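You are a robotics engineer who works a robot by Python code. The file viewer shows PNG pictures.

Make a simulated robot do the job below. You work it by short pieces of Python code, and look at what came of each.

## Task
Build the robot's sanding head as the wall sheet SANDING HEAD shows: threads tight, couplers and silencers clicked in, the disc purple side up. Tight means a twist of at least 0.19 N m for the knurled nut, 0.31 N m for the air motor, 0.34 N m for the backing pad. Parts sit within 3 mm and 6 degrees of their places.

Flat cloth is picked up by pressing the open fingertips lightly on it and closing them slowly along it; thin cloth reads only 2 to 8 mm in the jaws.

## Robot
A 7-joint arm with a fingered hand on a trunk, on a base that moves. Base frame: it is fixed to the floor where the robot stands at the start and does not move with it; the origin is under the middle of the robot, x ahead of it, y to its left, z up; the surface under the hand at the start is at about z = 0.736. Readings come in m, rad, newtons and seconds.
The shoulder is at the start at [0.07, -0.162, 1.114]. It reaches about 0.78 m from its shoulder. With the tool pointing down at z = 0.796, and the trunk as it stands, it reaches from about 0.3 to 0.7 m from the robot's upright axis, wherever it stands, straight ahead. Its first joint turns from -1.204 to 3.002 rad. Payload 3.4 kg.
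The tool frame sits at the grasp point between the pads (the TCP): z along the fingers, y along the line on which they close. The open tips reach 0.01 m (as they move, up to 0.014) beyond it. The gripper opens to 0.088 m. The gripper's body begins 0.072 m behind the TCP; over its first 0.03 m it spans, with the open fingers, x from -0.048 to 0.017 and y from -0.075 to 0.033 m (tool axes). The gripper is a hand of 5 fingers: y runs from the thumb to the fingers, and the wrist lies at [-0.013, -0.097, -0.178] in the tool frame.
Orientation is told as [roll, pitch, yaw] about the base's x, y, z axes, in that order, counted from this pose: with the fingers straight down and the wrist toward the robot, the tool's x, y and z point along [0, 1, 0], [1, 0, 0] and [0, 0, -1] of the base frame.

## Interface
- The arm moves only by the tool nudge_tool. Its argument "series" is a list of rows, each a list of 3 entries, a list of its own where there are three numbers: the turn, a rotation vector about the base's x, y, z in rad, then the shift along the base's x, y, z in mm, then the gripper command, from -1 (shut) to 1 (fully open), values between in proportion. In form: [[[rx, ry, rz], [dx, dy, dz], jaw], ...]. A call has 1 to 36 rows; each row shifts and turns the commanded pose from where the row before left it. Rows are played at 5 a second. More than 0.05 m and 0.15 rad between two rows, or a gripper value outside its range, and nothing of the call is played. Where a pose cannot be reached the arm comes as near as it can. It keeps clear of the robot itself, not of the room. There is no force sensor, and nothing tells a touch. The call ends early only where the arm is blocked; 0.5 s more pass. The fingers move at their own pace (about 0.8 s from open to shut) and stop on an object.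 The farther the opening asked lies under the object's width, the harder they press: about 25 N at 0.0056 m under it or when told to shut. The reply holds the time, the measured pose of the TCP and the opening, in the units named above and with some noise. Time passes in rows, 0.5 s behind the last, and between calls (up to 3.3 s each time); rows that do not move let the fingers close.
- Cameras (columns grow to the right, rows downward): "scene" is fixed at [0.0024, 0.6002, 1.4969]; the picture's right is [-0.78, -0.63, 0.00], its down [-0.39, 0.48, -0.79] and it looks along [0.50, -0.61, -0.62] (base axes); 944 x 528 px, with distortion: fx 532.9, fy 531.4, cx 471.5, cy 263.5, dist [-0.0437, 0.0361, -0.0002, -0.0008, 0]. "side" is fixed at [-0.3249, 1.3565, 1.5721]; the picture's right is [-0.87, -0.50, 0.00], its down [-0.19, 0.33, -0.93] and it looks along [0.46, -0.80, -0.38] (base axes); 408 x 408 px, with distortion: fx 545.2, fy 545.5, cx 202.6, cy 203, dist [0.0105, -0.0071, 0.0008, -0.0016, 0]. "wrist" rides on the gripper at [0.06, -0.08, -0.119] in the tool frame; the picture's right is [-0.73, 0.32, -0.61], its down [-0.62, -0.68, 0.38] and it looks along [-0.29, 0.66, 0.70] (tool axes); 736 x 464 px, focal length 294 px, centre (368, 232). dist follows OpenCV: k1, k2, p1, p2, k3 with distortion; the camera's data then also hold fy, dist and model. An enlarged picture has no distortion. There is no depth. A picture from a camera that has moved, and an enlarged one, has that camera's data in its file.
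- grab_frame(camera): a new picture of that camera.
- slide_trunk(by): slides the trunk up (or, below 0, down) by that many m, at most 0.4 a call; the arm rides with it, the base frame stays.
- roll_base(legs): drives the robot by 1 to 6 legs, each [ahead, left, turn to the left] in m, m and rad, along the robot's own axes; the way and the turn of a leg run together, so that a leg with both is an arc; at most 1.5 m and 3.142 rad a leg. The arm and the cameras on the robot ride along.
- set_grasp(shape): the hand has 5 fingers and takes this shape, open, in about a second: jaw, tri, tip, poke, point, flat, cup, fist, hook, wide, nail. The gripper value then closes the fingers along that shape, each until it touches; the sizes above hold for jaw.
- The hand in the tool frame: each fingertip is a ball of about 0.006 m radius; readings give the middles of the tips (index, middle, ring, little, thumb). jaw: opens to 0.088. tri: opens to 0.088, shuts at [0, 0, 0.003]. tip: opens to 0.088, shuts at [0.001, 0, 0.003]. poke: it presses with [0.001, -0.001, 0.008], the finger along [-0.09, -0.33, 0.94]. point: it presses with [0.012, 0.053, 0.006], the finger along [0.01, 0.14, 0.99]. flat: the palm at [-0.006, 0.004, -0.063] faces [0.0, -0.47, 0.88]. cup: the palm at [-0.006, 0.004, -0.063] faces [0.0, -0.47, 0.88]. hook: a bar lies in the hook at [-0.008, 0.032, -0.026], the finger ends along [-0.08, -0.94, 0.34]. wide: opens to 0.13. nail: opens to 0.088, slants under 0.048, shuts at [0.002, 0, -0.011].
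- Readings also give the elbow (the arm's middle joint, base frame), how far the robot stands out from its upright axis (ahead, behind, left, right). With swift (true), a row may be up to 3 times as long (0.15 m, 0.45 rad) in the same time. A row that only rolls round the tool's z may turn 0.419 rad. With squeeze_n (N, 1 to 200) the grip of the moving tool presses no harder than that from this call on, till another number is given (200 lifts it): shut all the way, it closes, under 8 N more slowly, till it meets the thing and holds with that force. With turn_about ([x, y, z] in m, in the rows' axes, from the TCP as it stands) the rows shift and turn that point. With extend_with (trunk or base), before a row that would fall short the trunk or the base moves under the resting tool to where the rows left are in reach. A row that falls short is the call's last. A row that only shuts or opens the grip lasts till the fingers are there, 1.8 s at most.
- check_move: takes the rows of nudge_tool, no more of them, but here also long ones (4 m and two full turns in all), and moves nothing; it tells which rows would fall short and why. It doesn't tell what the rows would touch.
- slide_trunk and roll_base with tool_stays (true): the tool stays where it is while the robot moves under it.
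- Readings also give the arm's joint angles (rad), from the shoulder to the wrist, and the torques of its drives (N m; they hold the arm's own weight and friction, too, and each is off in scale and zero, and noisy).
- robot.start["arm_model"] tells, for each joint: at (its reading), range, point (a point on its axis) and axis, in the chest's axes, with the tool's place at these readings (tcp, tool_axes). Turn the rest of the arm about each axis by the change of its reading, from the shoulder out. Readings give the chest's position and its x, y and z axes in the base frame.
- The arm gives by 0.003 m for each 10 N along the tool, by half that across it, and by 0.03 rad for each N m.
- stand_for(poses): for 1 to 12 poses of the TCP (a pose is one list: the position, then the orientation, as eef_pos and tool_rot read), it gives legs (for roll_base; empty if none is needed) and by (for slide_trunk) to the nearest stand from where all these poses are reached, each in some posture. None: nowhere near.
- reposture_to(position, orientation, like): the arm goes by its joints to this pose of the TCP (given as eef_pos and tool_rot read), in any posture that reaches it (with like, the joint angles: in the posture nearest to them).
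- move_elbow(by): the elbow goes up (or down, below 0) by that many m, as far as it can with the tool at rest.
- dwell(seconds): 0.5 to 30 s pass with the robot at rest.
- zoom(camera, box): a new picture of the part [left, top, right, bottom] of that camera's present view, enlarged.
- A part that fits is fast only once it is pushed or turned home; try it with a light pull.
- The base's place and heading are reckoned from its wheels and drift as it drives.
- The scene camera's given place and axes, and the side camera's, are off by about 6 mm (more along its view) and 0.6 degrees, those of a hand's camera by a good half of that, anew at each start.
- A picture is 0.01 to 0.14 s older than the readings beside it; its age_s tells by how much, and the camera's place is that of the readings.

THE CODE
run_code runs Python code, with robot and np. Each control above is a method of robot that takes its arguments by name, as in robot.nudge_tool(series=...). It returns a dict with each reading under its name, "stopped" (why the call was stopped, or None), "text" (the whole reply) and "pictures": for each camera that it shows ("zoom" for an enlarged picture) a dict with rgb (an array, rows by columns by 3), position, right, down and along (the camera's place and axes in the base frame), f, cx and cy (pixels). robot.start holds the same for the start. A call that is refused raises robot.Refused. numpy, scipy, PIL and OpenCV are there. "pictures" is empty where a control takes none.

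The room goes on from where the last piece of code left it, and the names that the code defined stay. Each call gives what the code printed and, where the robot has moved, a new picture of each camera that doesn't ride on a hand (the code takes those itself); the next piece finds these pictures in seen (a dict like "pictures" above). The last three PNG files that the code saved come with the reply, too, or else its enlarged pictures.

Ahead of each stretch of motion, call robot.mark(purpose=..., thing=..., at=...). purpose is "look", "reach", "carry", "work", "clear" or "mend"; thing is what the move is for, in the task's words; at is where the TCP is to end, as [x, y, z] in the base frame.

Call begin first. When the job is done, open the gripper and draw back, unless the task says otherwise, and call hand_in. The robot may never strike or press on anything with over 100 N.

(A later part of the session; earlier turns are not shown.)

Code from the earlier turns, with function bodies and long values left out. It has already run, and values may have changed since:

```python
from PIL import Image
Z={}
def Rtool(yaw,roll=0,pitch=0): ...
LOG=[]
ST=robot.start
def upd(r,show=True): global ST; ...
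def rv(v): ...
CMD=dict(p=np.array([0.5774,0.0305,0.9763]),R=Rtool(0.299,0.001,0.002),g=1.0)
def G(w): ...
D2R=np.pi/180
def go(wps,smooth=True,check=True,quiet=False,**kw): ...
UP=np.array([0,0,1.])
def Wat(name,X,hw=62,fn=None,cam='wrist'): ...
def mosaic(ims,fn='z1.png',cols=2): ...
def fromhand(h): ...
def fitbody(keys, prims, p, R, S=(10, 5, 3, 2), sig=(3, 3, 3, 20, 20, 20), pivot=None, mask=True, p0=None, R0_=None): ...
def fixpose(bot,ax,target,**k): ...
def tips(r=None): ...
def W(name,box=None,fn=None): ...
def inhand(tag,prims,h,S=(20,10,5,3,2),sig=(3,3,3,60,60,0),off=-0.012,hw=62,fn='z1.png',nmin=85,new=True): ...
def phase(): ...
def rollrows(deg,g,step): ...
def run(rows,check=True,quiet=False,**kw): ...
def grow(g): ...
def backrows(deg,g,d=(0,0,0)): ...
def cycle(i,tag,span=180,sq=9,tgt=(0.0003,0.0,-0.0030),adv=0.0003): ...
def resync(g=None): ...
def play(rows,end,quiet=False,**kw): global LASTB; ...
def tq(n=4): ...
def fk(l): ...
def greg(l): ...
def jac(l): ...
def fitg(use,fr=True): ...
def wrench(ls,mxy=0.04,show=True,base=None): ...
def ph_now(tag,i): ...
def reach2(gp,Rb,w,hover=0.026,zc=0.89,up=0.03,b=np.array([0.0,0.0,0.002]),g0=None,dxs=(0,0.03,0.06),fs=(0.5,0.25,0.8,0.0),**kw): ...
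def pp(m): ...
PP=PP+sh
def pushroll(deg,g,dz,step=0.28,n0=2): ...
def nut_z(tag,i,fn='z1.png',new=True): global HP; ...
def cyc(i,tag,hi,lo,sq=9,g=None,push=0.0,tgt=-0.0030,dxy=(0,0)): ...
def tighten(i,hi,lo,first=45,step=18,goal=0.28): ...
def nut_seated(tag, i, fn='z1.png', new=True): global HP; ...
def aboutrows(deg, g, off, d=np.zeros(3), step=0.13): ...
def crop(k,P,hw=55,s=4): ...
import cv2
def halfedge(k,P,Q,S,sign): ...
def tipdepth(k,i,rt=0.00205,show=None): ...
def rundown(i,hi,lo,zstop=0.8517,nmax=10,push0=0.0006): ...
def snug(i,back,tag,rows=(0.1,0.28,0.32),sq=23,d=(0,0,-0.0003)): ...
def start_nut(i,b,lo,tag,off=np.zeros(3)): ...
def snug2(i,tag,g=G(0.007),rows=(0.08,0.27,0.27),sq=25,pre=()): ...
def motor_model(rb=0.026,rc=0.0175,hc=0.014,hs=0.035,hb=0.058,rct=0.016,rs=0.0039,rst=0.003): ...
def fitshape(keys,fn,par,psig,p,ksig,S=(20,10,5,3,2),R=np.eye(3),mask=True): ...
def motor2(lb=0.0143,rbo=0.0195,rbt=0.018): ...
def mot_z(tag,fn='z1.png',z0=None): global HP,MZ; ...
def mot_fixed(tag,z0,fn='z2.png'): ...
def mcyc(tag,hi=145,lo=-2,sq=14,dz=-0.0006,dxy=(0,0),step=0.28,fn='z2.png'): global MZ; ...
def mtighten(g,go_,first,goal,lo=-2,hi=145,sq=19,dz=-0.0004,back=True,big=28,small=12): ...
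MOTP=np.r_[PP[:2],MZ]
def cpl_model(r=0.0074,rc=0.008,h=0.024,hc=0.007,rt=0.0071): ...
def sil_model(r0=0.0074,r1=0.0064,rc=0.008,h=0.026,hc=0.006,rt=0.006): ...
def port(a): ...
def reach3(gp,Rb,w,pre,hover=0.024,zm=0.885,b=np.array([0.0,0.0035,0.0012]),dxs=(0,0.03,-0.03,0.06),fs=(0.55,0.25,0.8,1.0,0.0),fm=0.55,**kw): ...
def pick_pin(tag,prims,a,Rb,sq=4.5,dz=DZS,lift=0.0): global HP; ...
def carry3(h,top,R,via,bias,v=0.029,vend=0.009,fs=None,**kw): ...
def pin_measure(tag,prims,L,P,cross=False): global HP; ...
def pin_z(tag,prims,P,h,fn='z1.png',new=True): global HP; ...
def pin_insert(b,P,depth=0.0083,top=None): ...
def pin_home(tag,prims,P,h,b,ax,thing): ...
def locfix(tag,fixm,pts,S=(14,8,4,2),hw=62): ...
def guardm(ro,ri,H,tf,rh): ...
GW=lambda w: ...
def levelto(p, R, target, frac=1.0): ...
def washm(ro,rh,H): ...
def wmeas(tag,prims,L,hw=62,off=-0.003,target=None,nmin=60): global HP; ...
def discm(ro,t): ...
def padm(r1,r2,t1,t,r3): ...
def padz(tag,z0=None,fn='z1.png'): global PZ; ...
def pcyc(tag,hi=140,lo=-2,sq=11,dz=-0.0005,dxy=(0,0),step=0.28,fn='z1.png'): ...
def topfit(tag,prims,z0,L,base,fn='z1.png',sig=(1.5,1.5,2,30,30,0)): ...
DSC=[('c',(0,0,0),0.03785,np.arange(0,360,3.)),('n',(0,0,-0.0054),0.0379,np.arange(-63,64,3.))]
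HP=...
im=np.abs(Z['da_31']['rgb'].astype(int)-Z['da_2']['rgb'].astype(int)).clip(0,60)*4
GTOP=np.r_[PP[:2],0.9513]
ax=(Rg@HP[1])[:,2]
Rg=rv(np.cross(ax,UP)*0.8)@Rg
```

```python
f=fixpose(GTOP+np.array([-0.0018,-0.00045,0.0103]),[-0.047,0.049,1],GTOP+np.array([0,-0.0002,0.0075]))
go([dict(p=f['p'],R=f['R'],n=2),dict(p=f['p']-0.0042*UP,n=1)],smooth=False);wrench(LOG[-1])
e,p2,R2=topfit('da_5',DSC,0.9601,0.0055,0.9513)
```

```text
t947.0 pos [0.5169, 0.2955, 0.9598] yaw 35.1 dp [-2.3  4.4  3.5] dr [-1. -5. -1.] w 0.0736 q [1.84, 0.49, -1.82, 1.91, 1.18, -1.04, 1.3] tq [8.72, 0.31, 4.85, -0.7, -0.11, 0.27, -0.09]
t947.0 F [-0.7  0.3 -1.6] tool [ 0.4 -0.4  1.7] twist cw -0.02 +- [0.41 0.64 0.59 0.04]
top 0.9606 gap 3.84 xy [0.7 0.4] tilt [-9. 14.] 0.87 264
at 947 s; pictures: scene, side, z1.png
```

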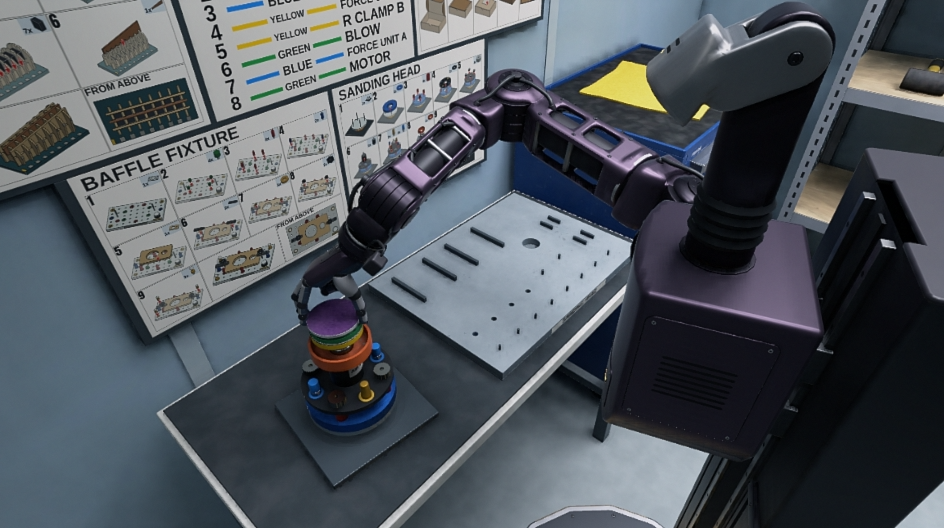

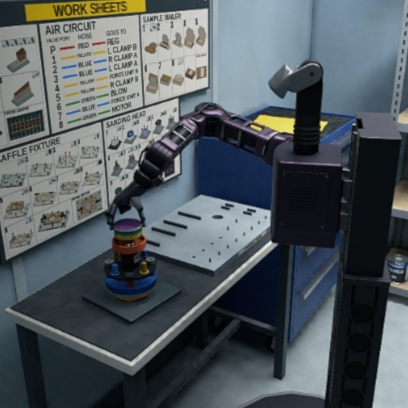

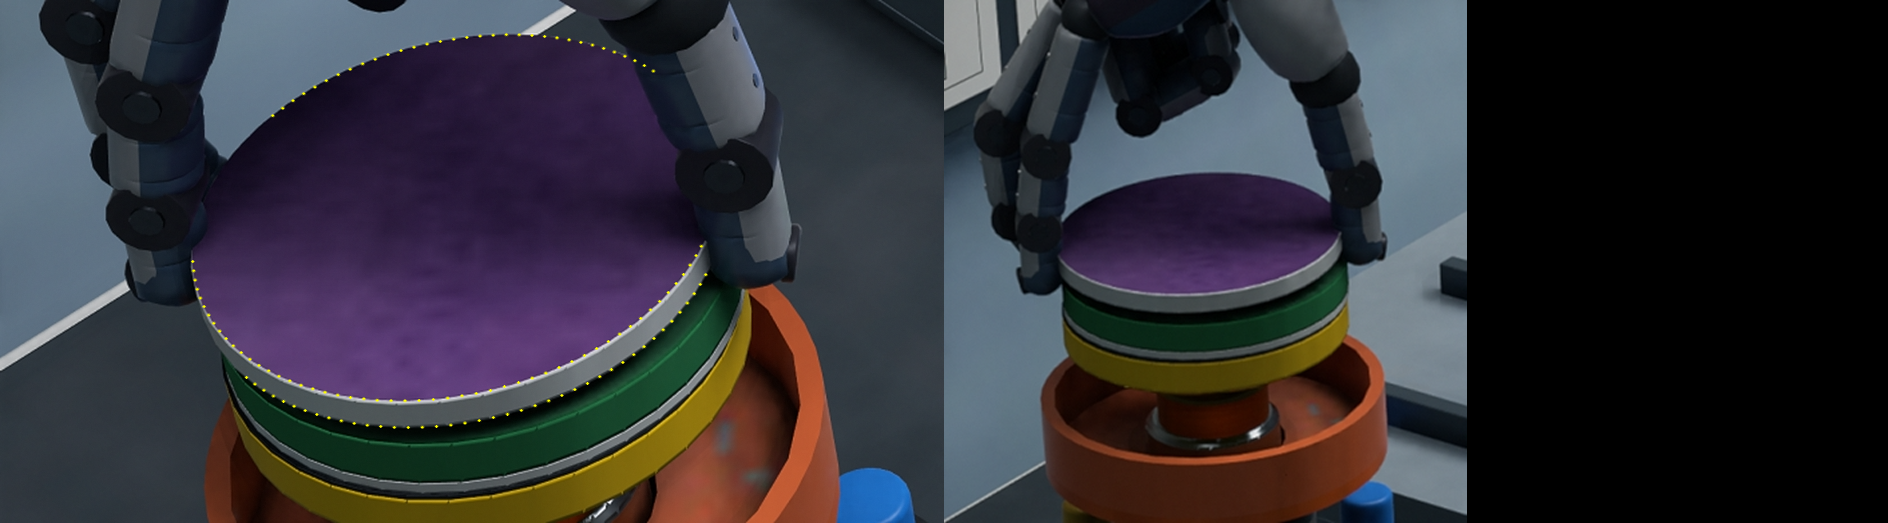

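```python
p1=CMD['p']+np.array([-0.0005,-0.0006,0])
go([dict(p=p1-0.0015*UP,n=1),dict(p=p1-0.0060*UP,n=2)],smooth=False);wrench(LOG[-1]);print(tips())
e,p2,R2=topfit('da_6',DSC,0.9568,0.0055,0.9513)
GRS=[('n',(0,0,-0.0079),0.0381,np.arange(-63,64,3.)),('n',(0,0,-0.0002),0.0381,np.arange(-63,64,3.)),('s',(0,0),0.0381,-0.007,-0.001,5)]
pg,Rg_,inf=fitbody(['da_6s','da_6d'],GRS,np.r_[PP[:2],0.9513]+[-0.0007,0.0003,0],np.eye(3),S=(5,3,2),sig=(1.5,1.5,0.1,0,0,0));print('green xy',np.round((pg-PP)[:2]*1000+[0.6,-0.7],1),inf)
```

```text
t948.0 pos [0.5164, 0.2955, 0.9548] yaw 35.0 dp [-2.3  5.   4.5] dr [ 3. -8. -2.] w 0.0739 q [1.83, 0.5, -1.83, 1.91, 1.17, -1.03, 1.31] tq [7.51, 0.27, 3.57, -0.39, 0.02, -0.06, -0.09]
t948.0 F [-0.4 -0.3 -4.6] tool [-0.5 -0.4  4.6] twist cw 0.04 +- [0.42 0.64 0.59 0.04]
[[6.5, 41.8, 4.3], [-6.9, 41.0, 3.5], [0.1, -42.2, 2.6]]
top 0.9566 gap -0.19 xy [-0.3 -0.3] tilt [-1. -3.] 0.89 265
green xy [-0.1 -0.5] {'q': 0.93, 'n': 176, 'y': array([-0.02, -0.14,  0.03,  0.  ,  0.  ,  0.  ]), 'sd': array([0.09, 0.08, 0.08, 0.  , 0.  , 0.  ])}
at 948 s; pictures: scene, side, z1.png
```

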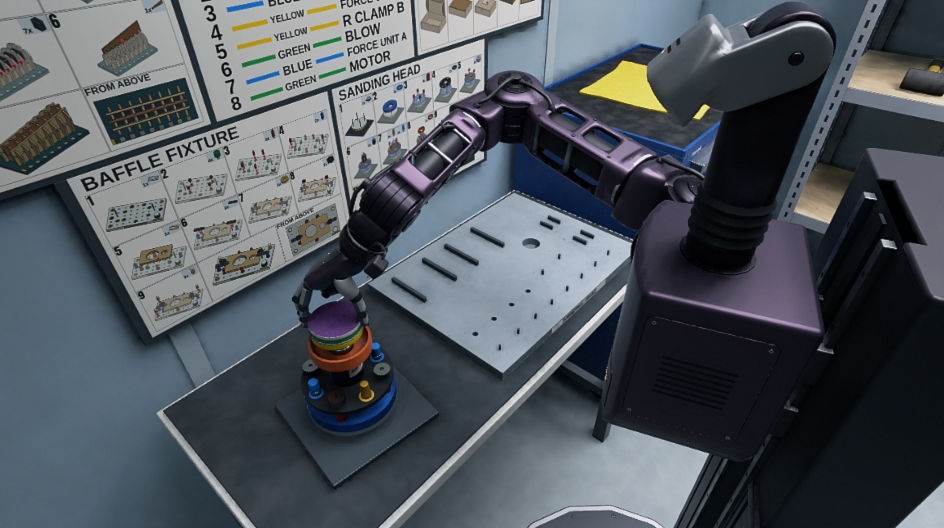

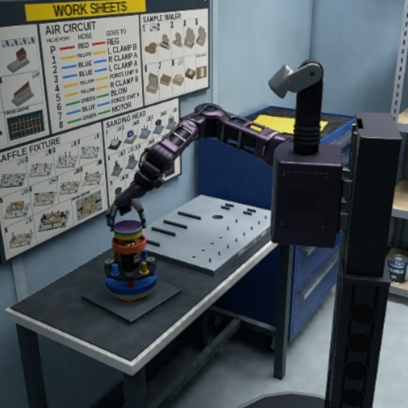

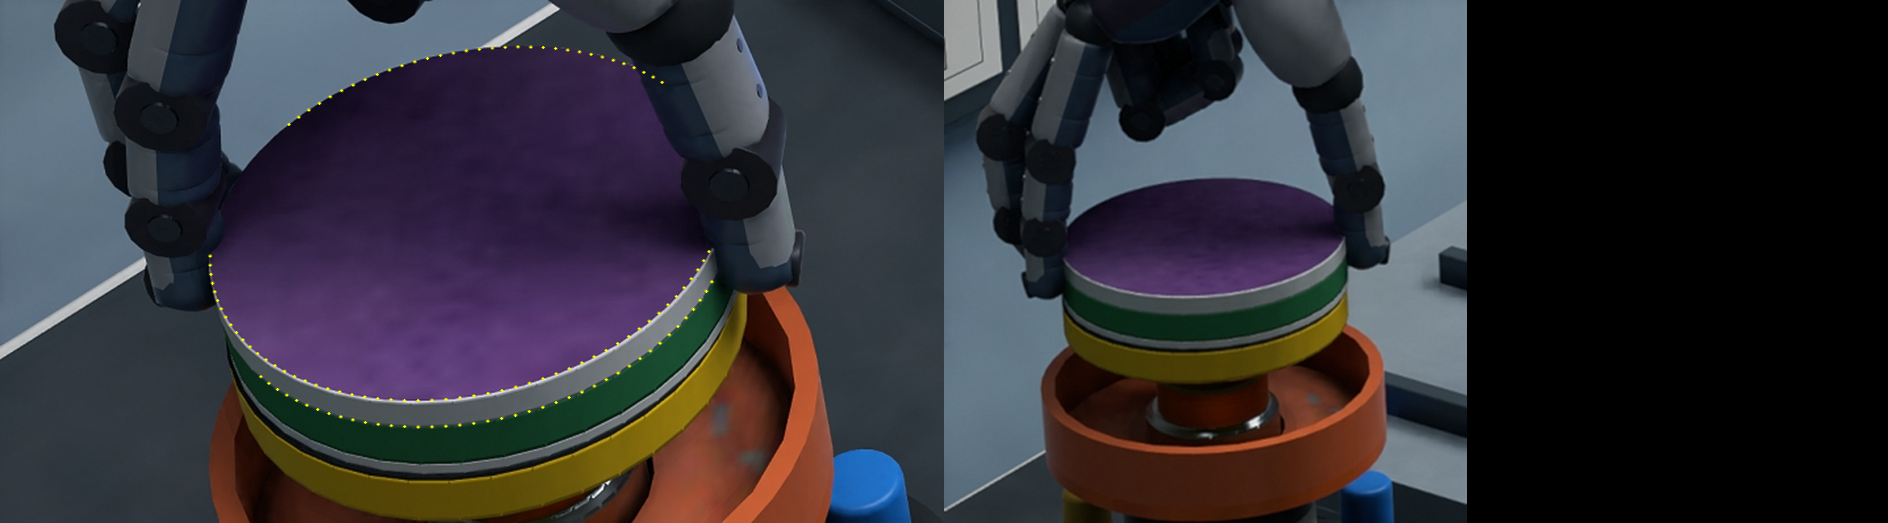

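```python
p0=CMD['p'].copy();PEND=np.array([0.47,0.09,1.0])
robot.mark(purpose='clear',thing='purple disc',at=[float(v) for v in PEND])
go([dict(g=G(0.087),n=1),dict(p=p0+0.03*UP,n=2)],smooth=False,squeeze_n=6)
go([dict(p=p0+[-0.008,-0.04,0.045],R=Rtool(33*D2R)),dict(p=PEND,R=Rtool(25*D2R))])
e,p2,R2=topfit('fin',DSC,0.9568,0.0055,0.9513,fn=None)
pg,Rg_,inf=fitbody(['fins','find'],GRS,np.r_[PP[:2],0.9513]+[-0.0007,0.0003,0],np.eye(3),S=(5,3,2),sig=(1.5,1.5,0.1,0,0,0));print('green xy',np.round((pg-PP)[:2]*1000+[0.6,-0.7],1),inf['q'])
Wat('fin_s',np.r_[PP[:2],0.85],125,'z1.png',cam='scene');Wat('fin_d',np.r_[PP[:2],0.855],48,cam='side')
Image.fromarray(cv2.resize(Z['fin_d']['rgb'],(816,816),interpolation=cv2.INTER_CUBIC)).save('z2.png')
W('fin_w',None,'z3.png');
```

```text
t953.9 pos [0.5168, 0.2931, 0.9837] yaw 34.9 dp [-1.9  2.6  3.4] dr [ 0. -6. -4.] w 0.0824 q [1.88, 0.5, -1.79, 1.9, 1.25, -1.07, 1.26] tq [9.46, 0.35, 5.59, -1.34, -0.35, 0.16, -0.05]
t956.2 pos [0.4668, 0.0927, 1.0049] yaw 24.8 dp [-3.2  2.7  4.9] dr [-0. -4. -4.] w 0.0824 q [2.2, 1.1, -1.96, 2.47, 1.26, -1.26, 1.3] tq [5.27, -4.64, 4.13, -1.91, -0.37, 0.23, -0.1]
top 0.9566 gap -0.20 xy [-0.2 -0.4] tilt [-1.  1.] 0.79 326
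green xy [-0.  -0.6] 0.88
at 956 s; pictures: scene, side, z1.png, z2.png, z3.png
```

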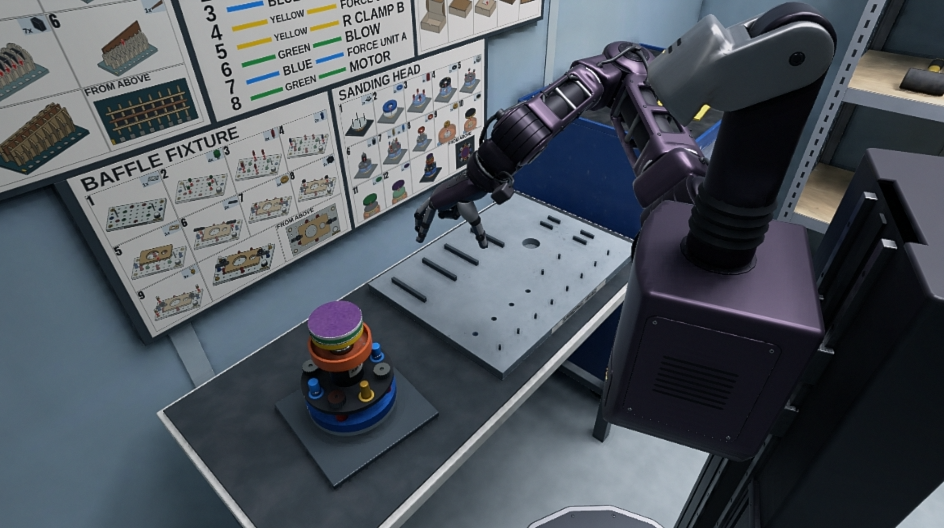

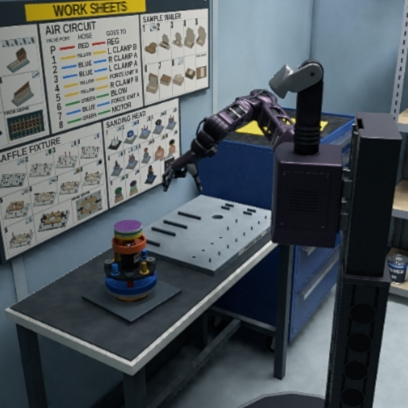

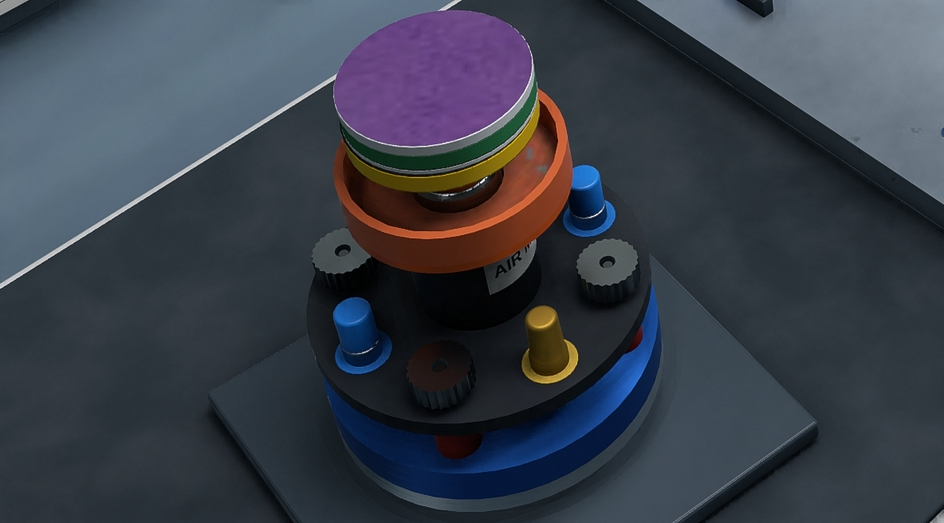

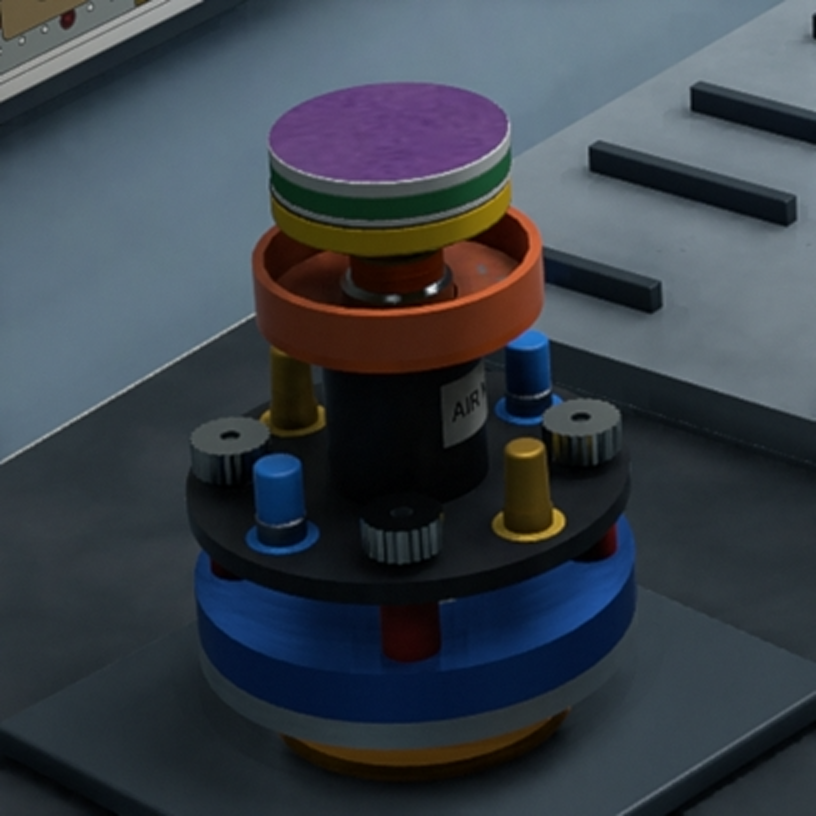

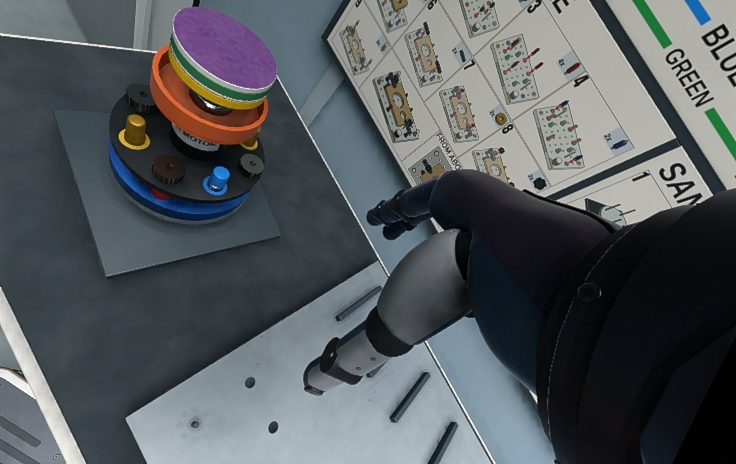

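```python
GDV=[('n',(0,0,0.020),0.0462,np.arange(-90,91,4.)),('n',(0,0,0),0.0462,np.arange(-70,71,4.)),('s',(0,0),0.0462,0.003,0.017,6)]
for cam,k,hw in (('scene','gd_fs',50),('side','gd_fd',30)): Wat(k,MOTP+0.005*UP,hw,cam=cam)
p2,R2,inf=fitbody(['gd_fs','gd_fd'],GDV,MOTP+0.0015*UP,np.eye(3),S=(10,5,3,2),sig=(3,3,3,40,40,0));print('guard',np.round((p2-MOTP)*1000+[0.6,-0.7,-1.5],1),np.round(R2[:2,2]*1000),inf['q'])
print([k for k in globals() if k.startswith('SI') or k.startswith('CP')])
ims=[]
for an in (0,90,180,270):
    P=port(an);k='fp%d'%an;Wat(k,P+0.012*UP,11,cam='side');ims.append(Z[k]['rgb'])
mosaic(ims,'z1.png',cols=4)
Wat('fin_wz',np.r_[PP[:2],0.86],150,'z2.png')
s0=robot.start['pictures'];n_s=robot.grab_frame(camera='scene')['pictures']['scene']['rgb'];n_d=robot.grab_frame(camera='side')['pictures']['side']['rgb']
mosaic([s0['scene']['rgb'],n_s,s0['side']['rgb'],n_d],'z3.png')
```

```text
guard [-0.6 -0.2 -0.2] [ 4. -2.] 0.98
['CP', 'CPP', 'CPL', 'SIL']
at 956 s; pictures: z1.png, z2.png, z3.png
```

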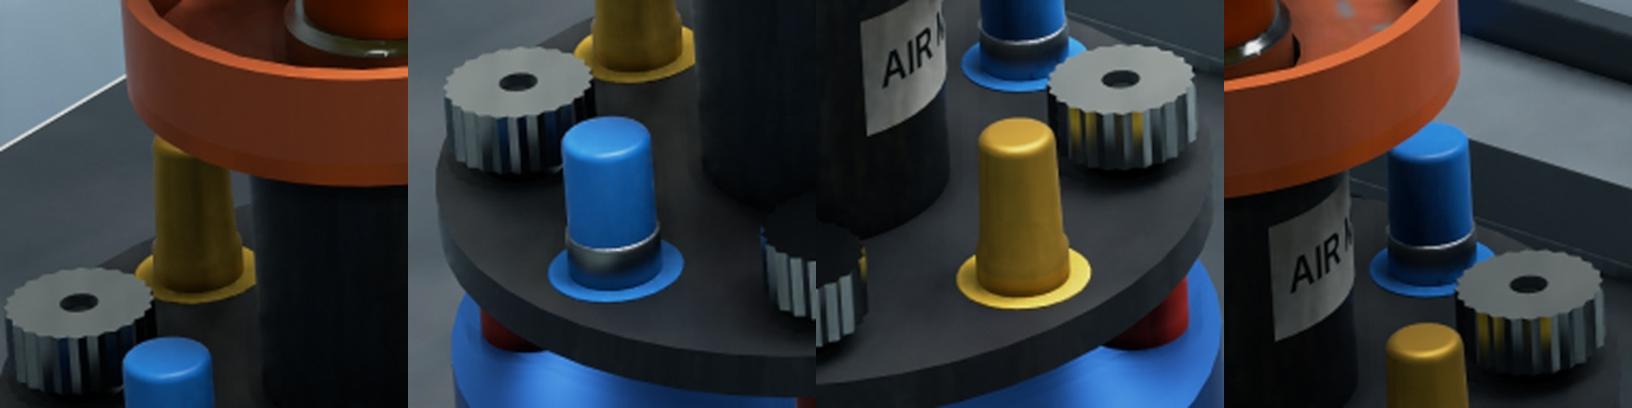

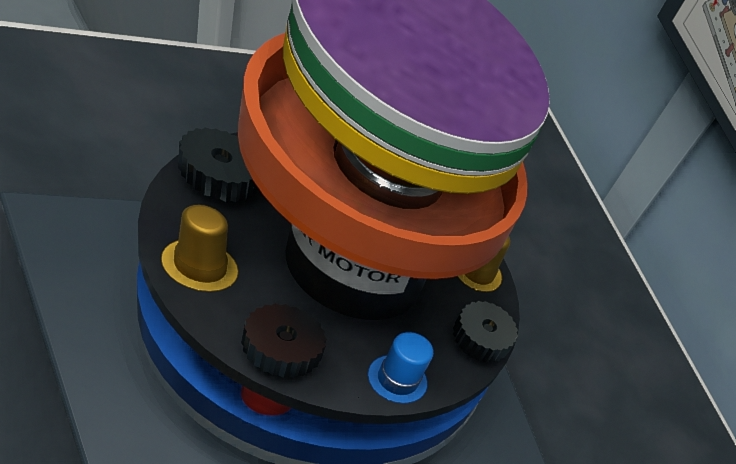

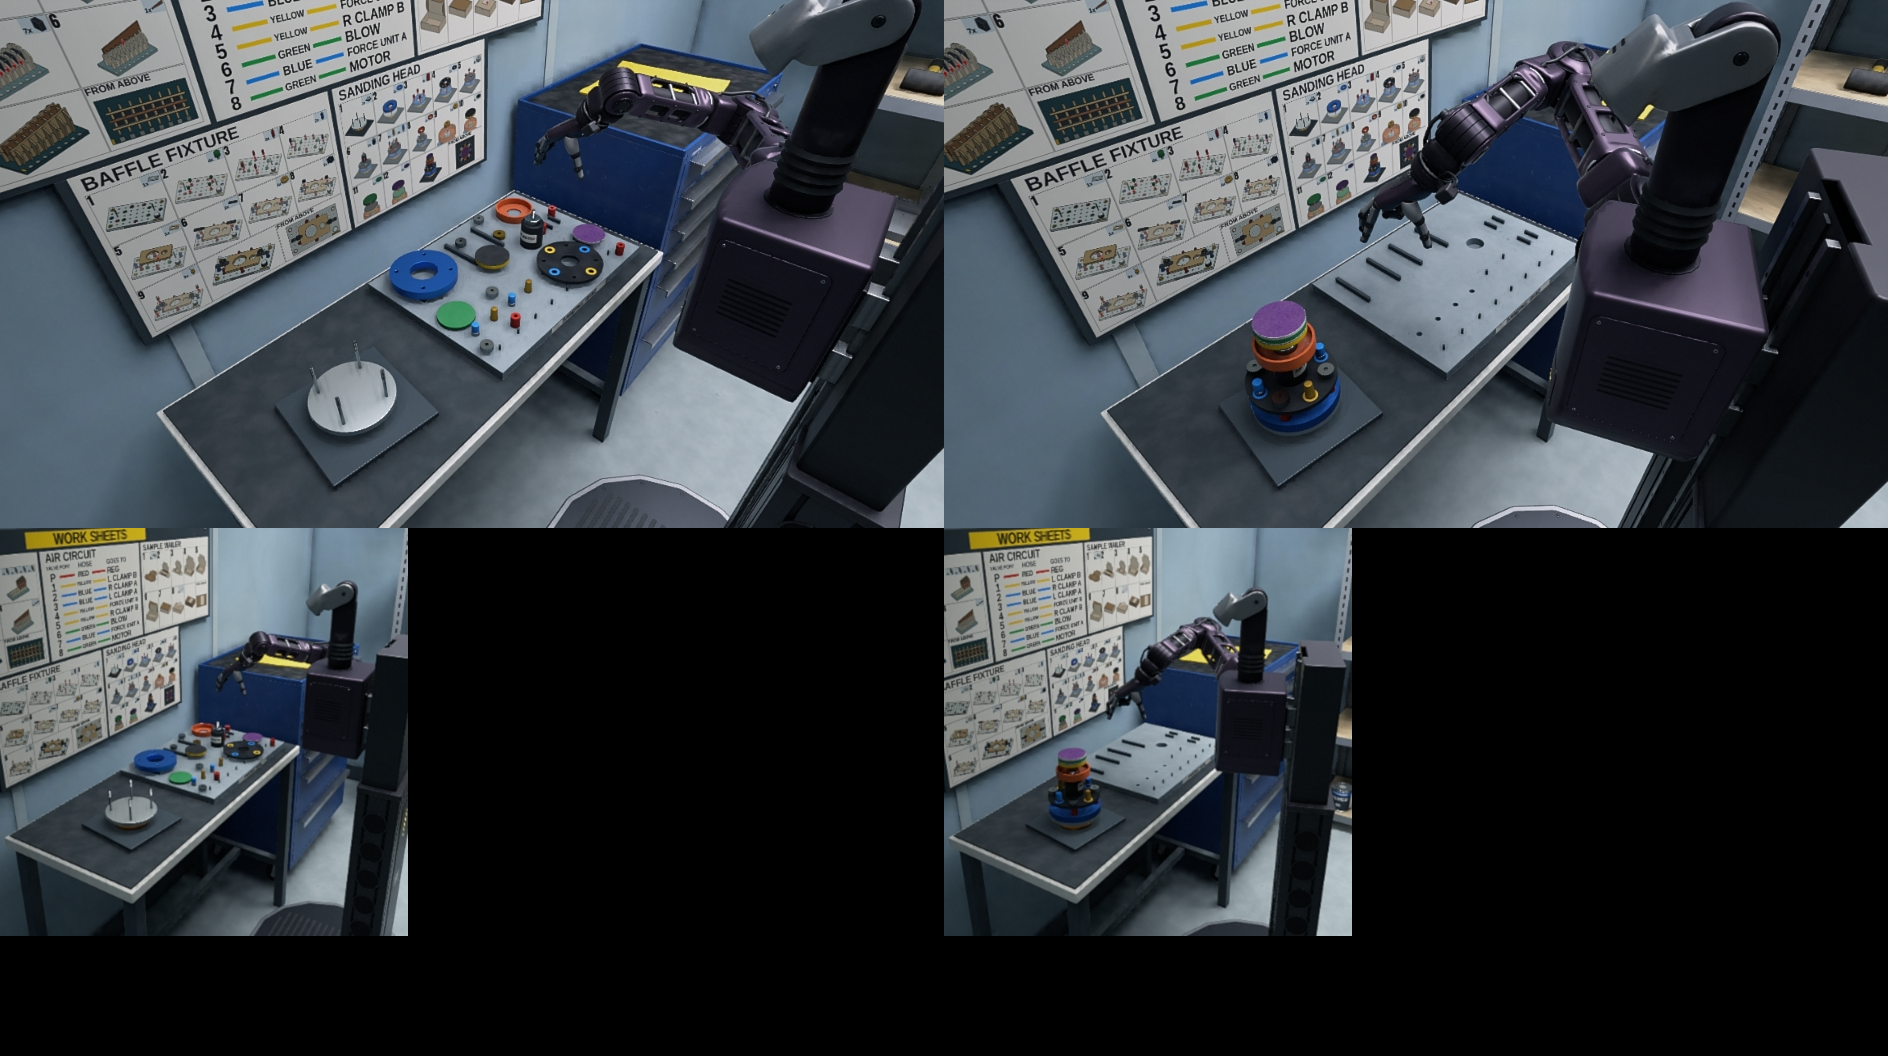

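Request:
hand_in()

```text
Handed in.
```

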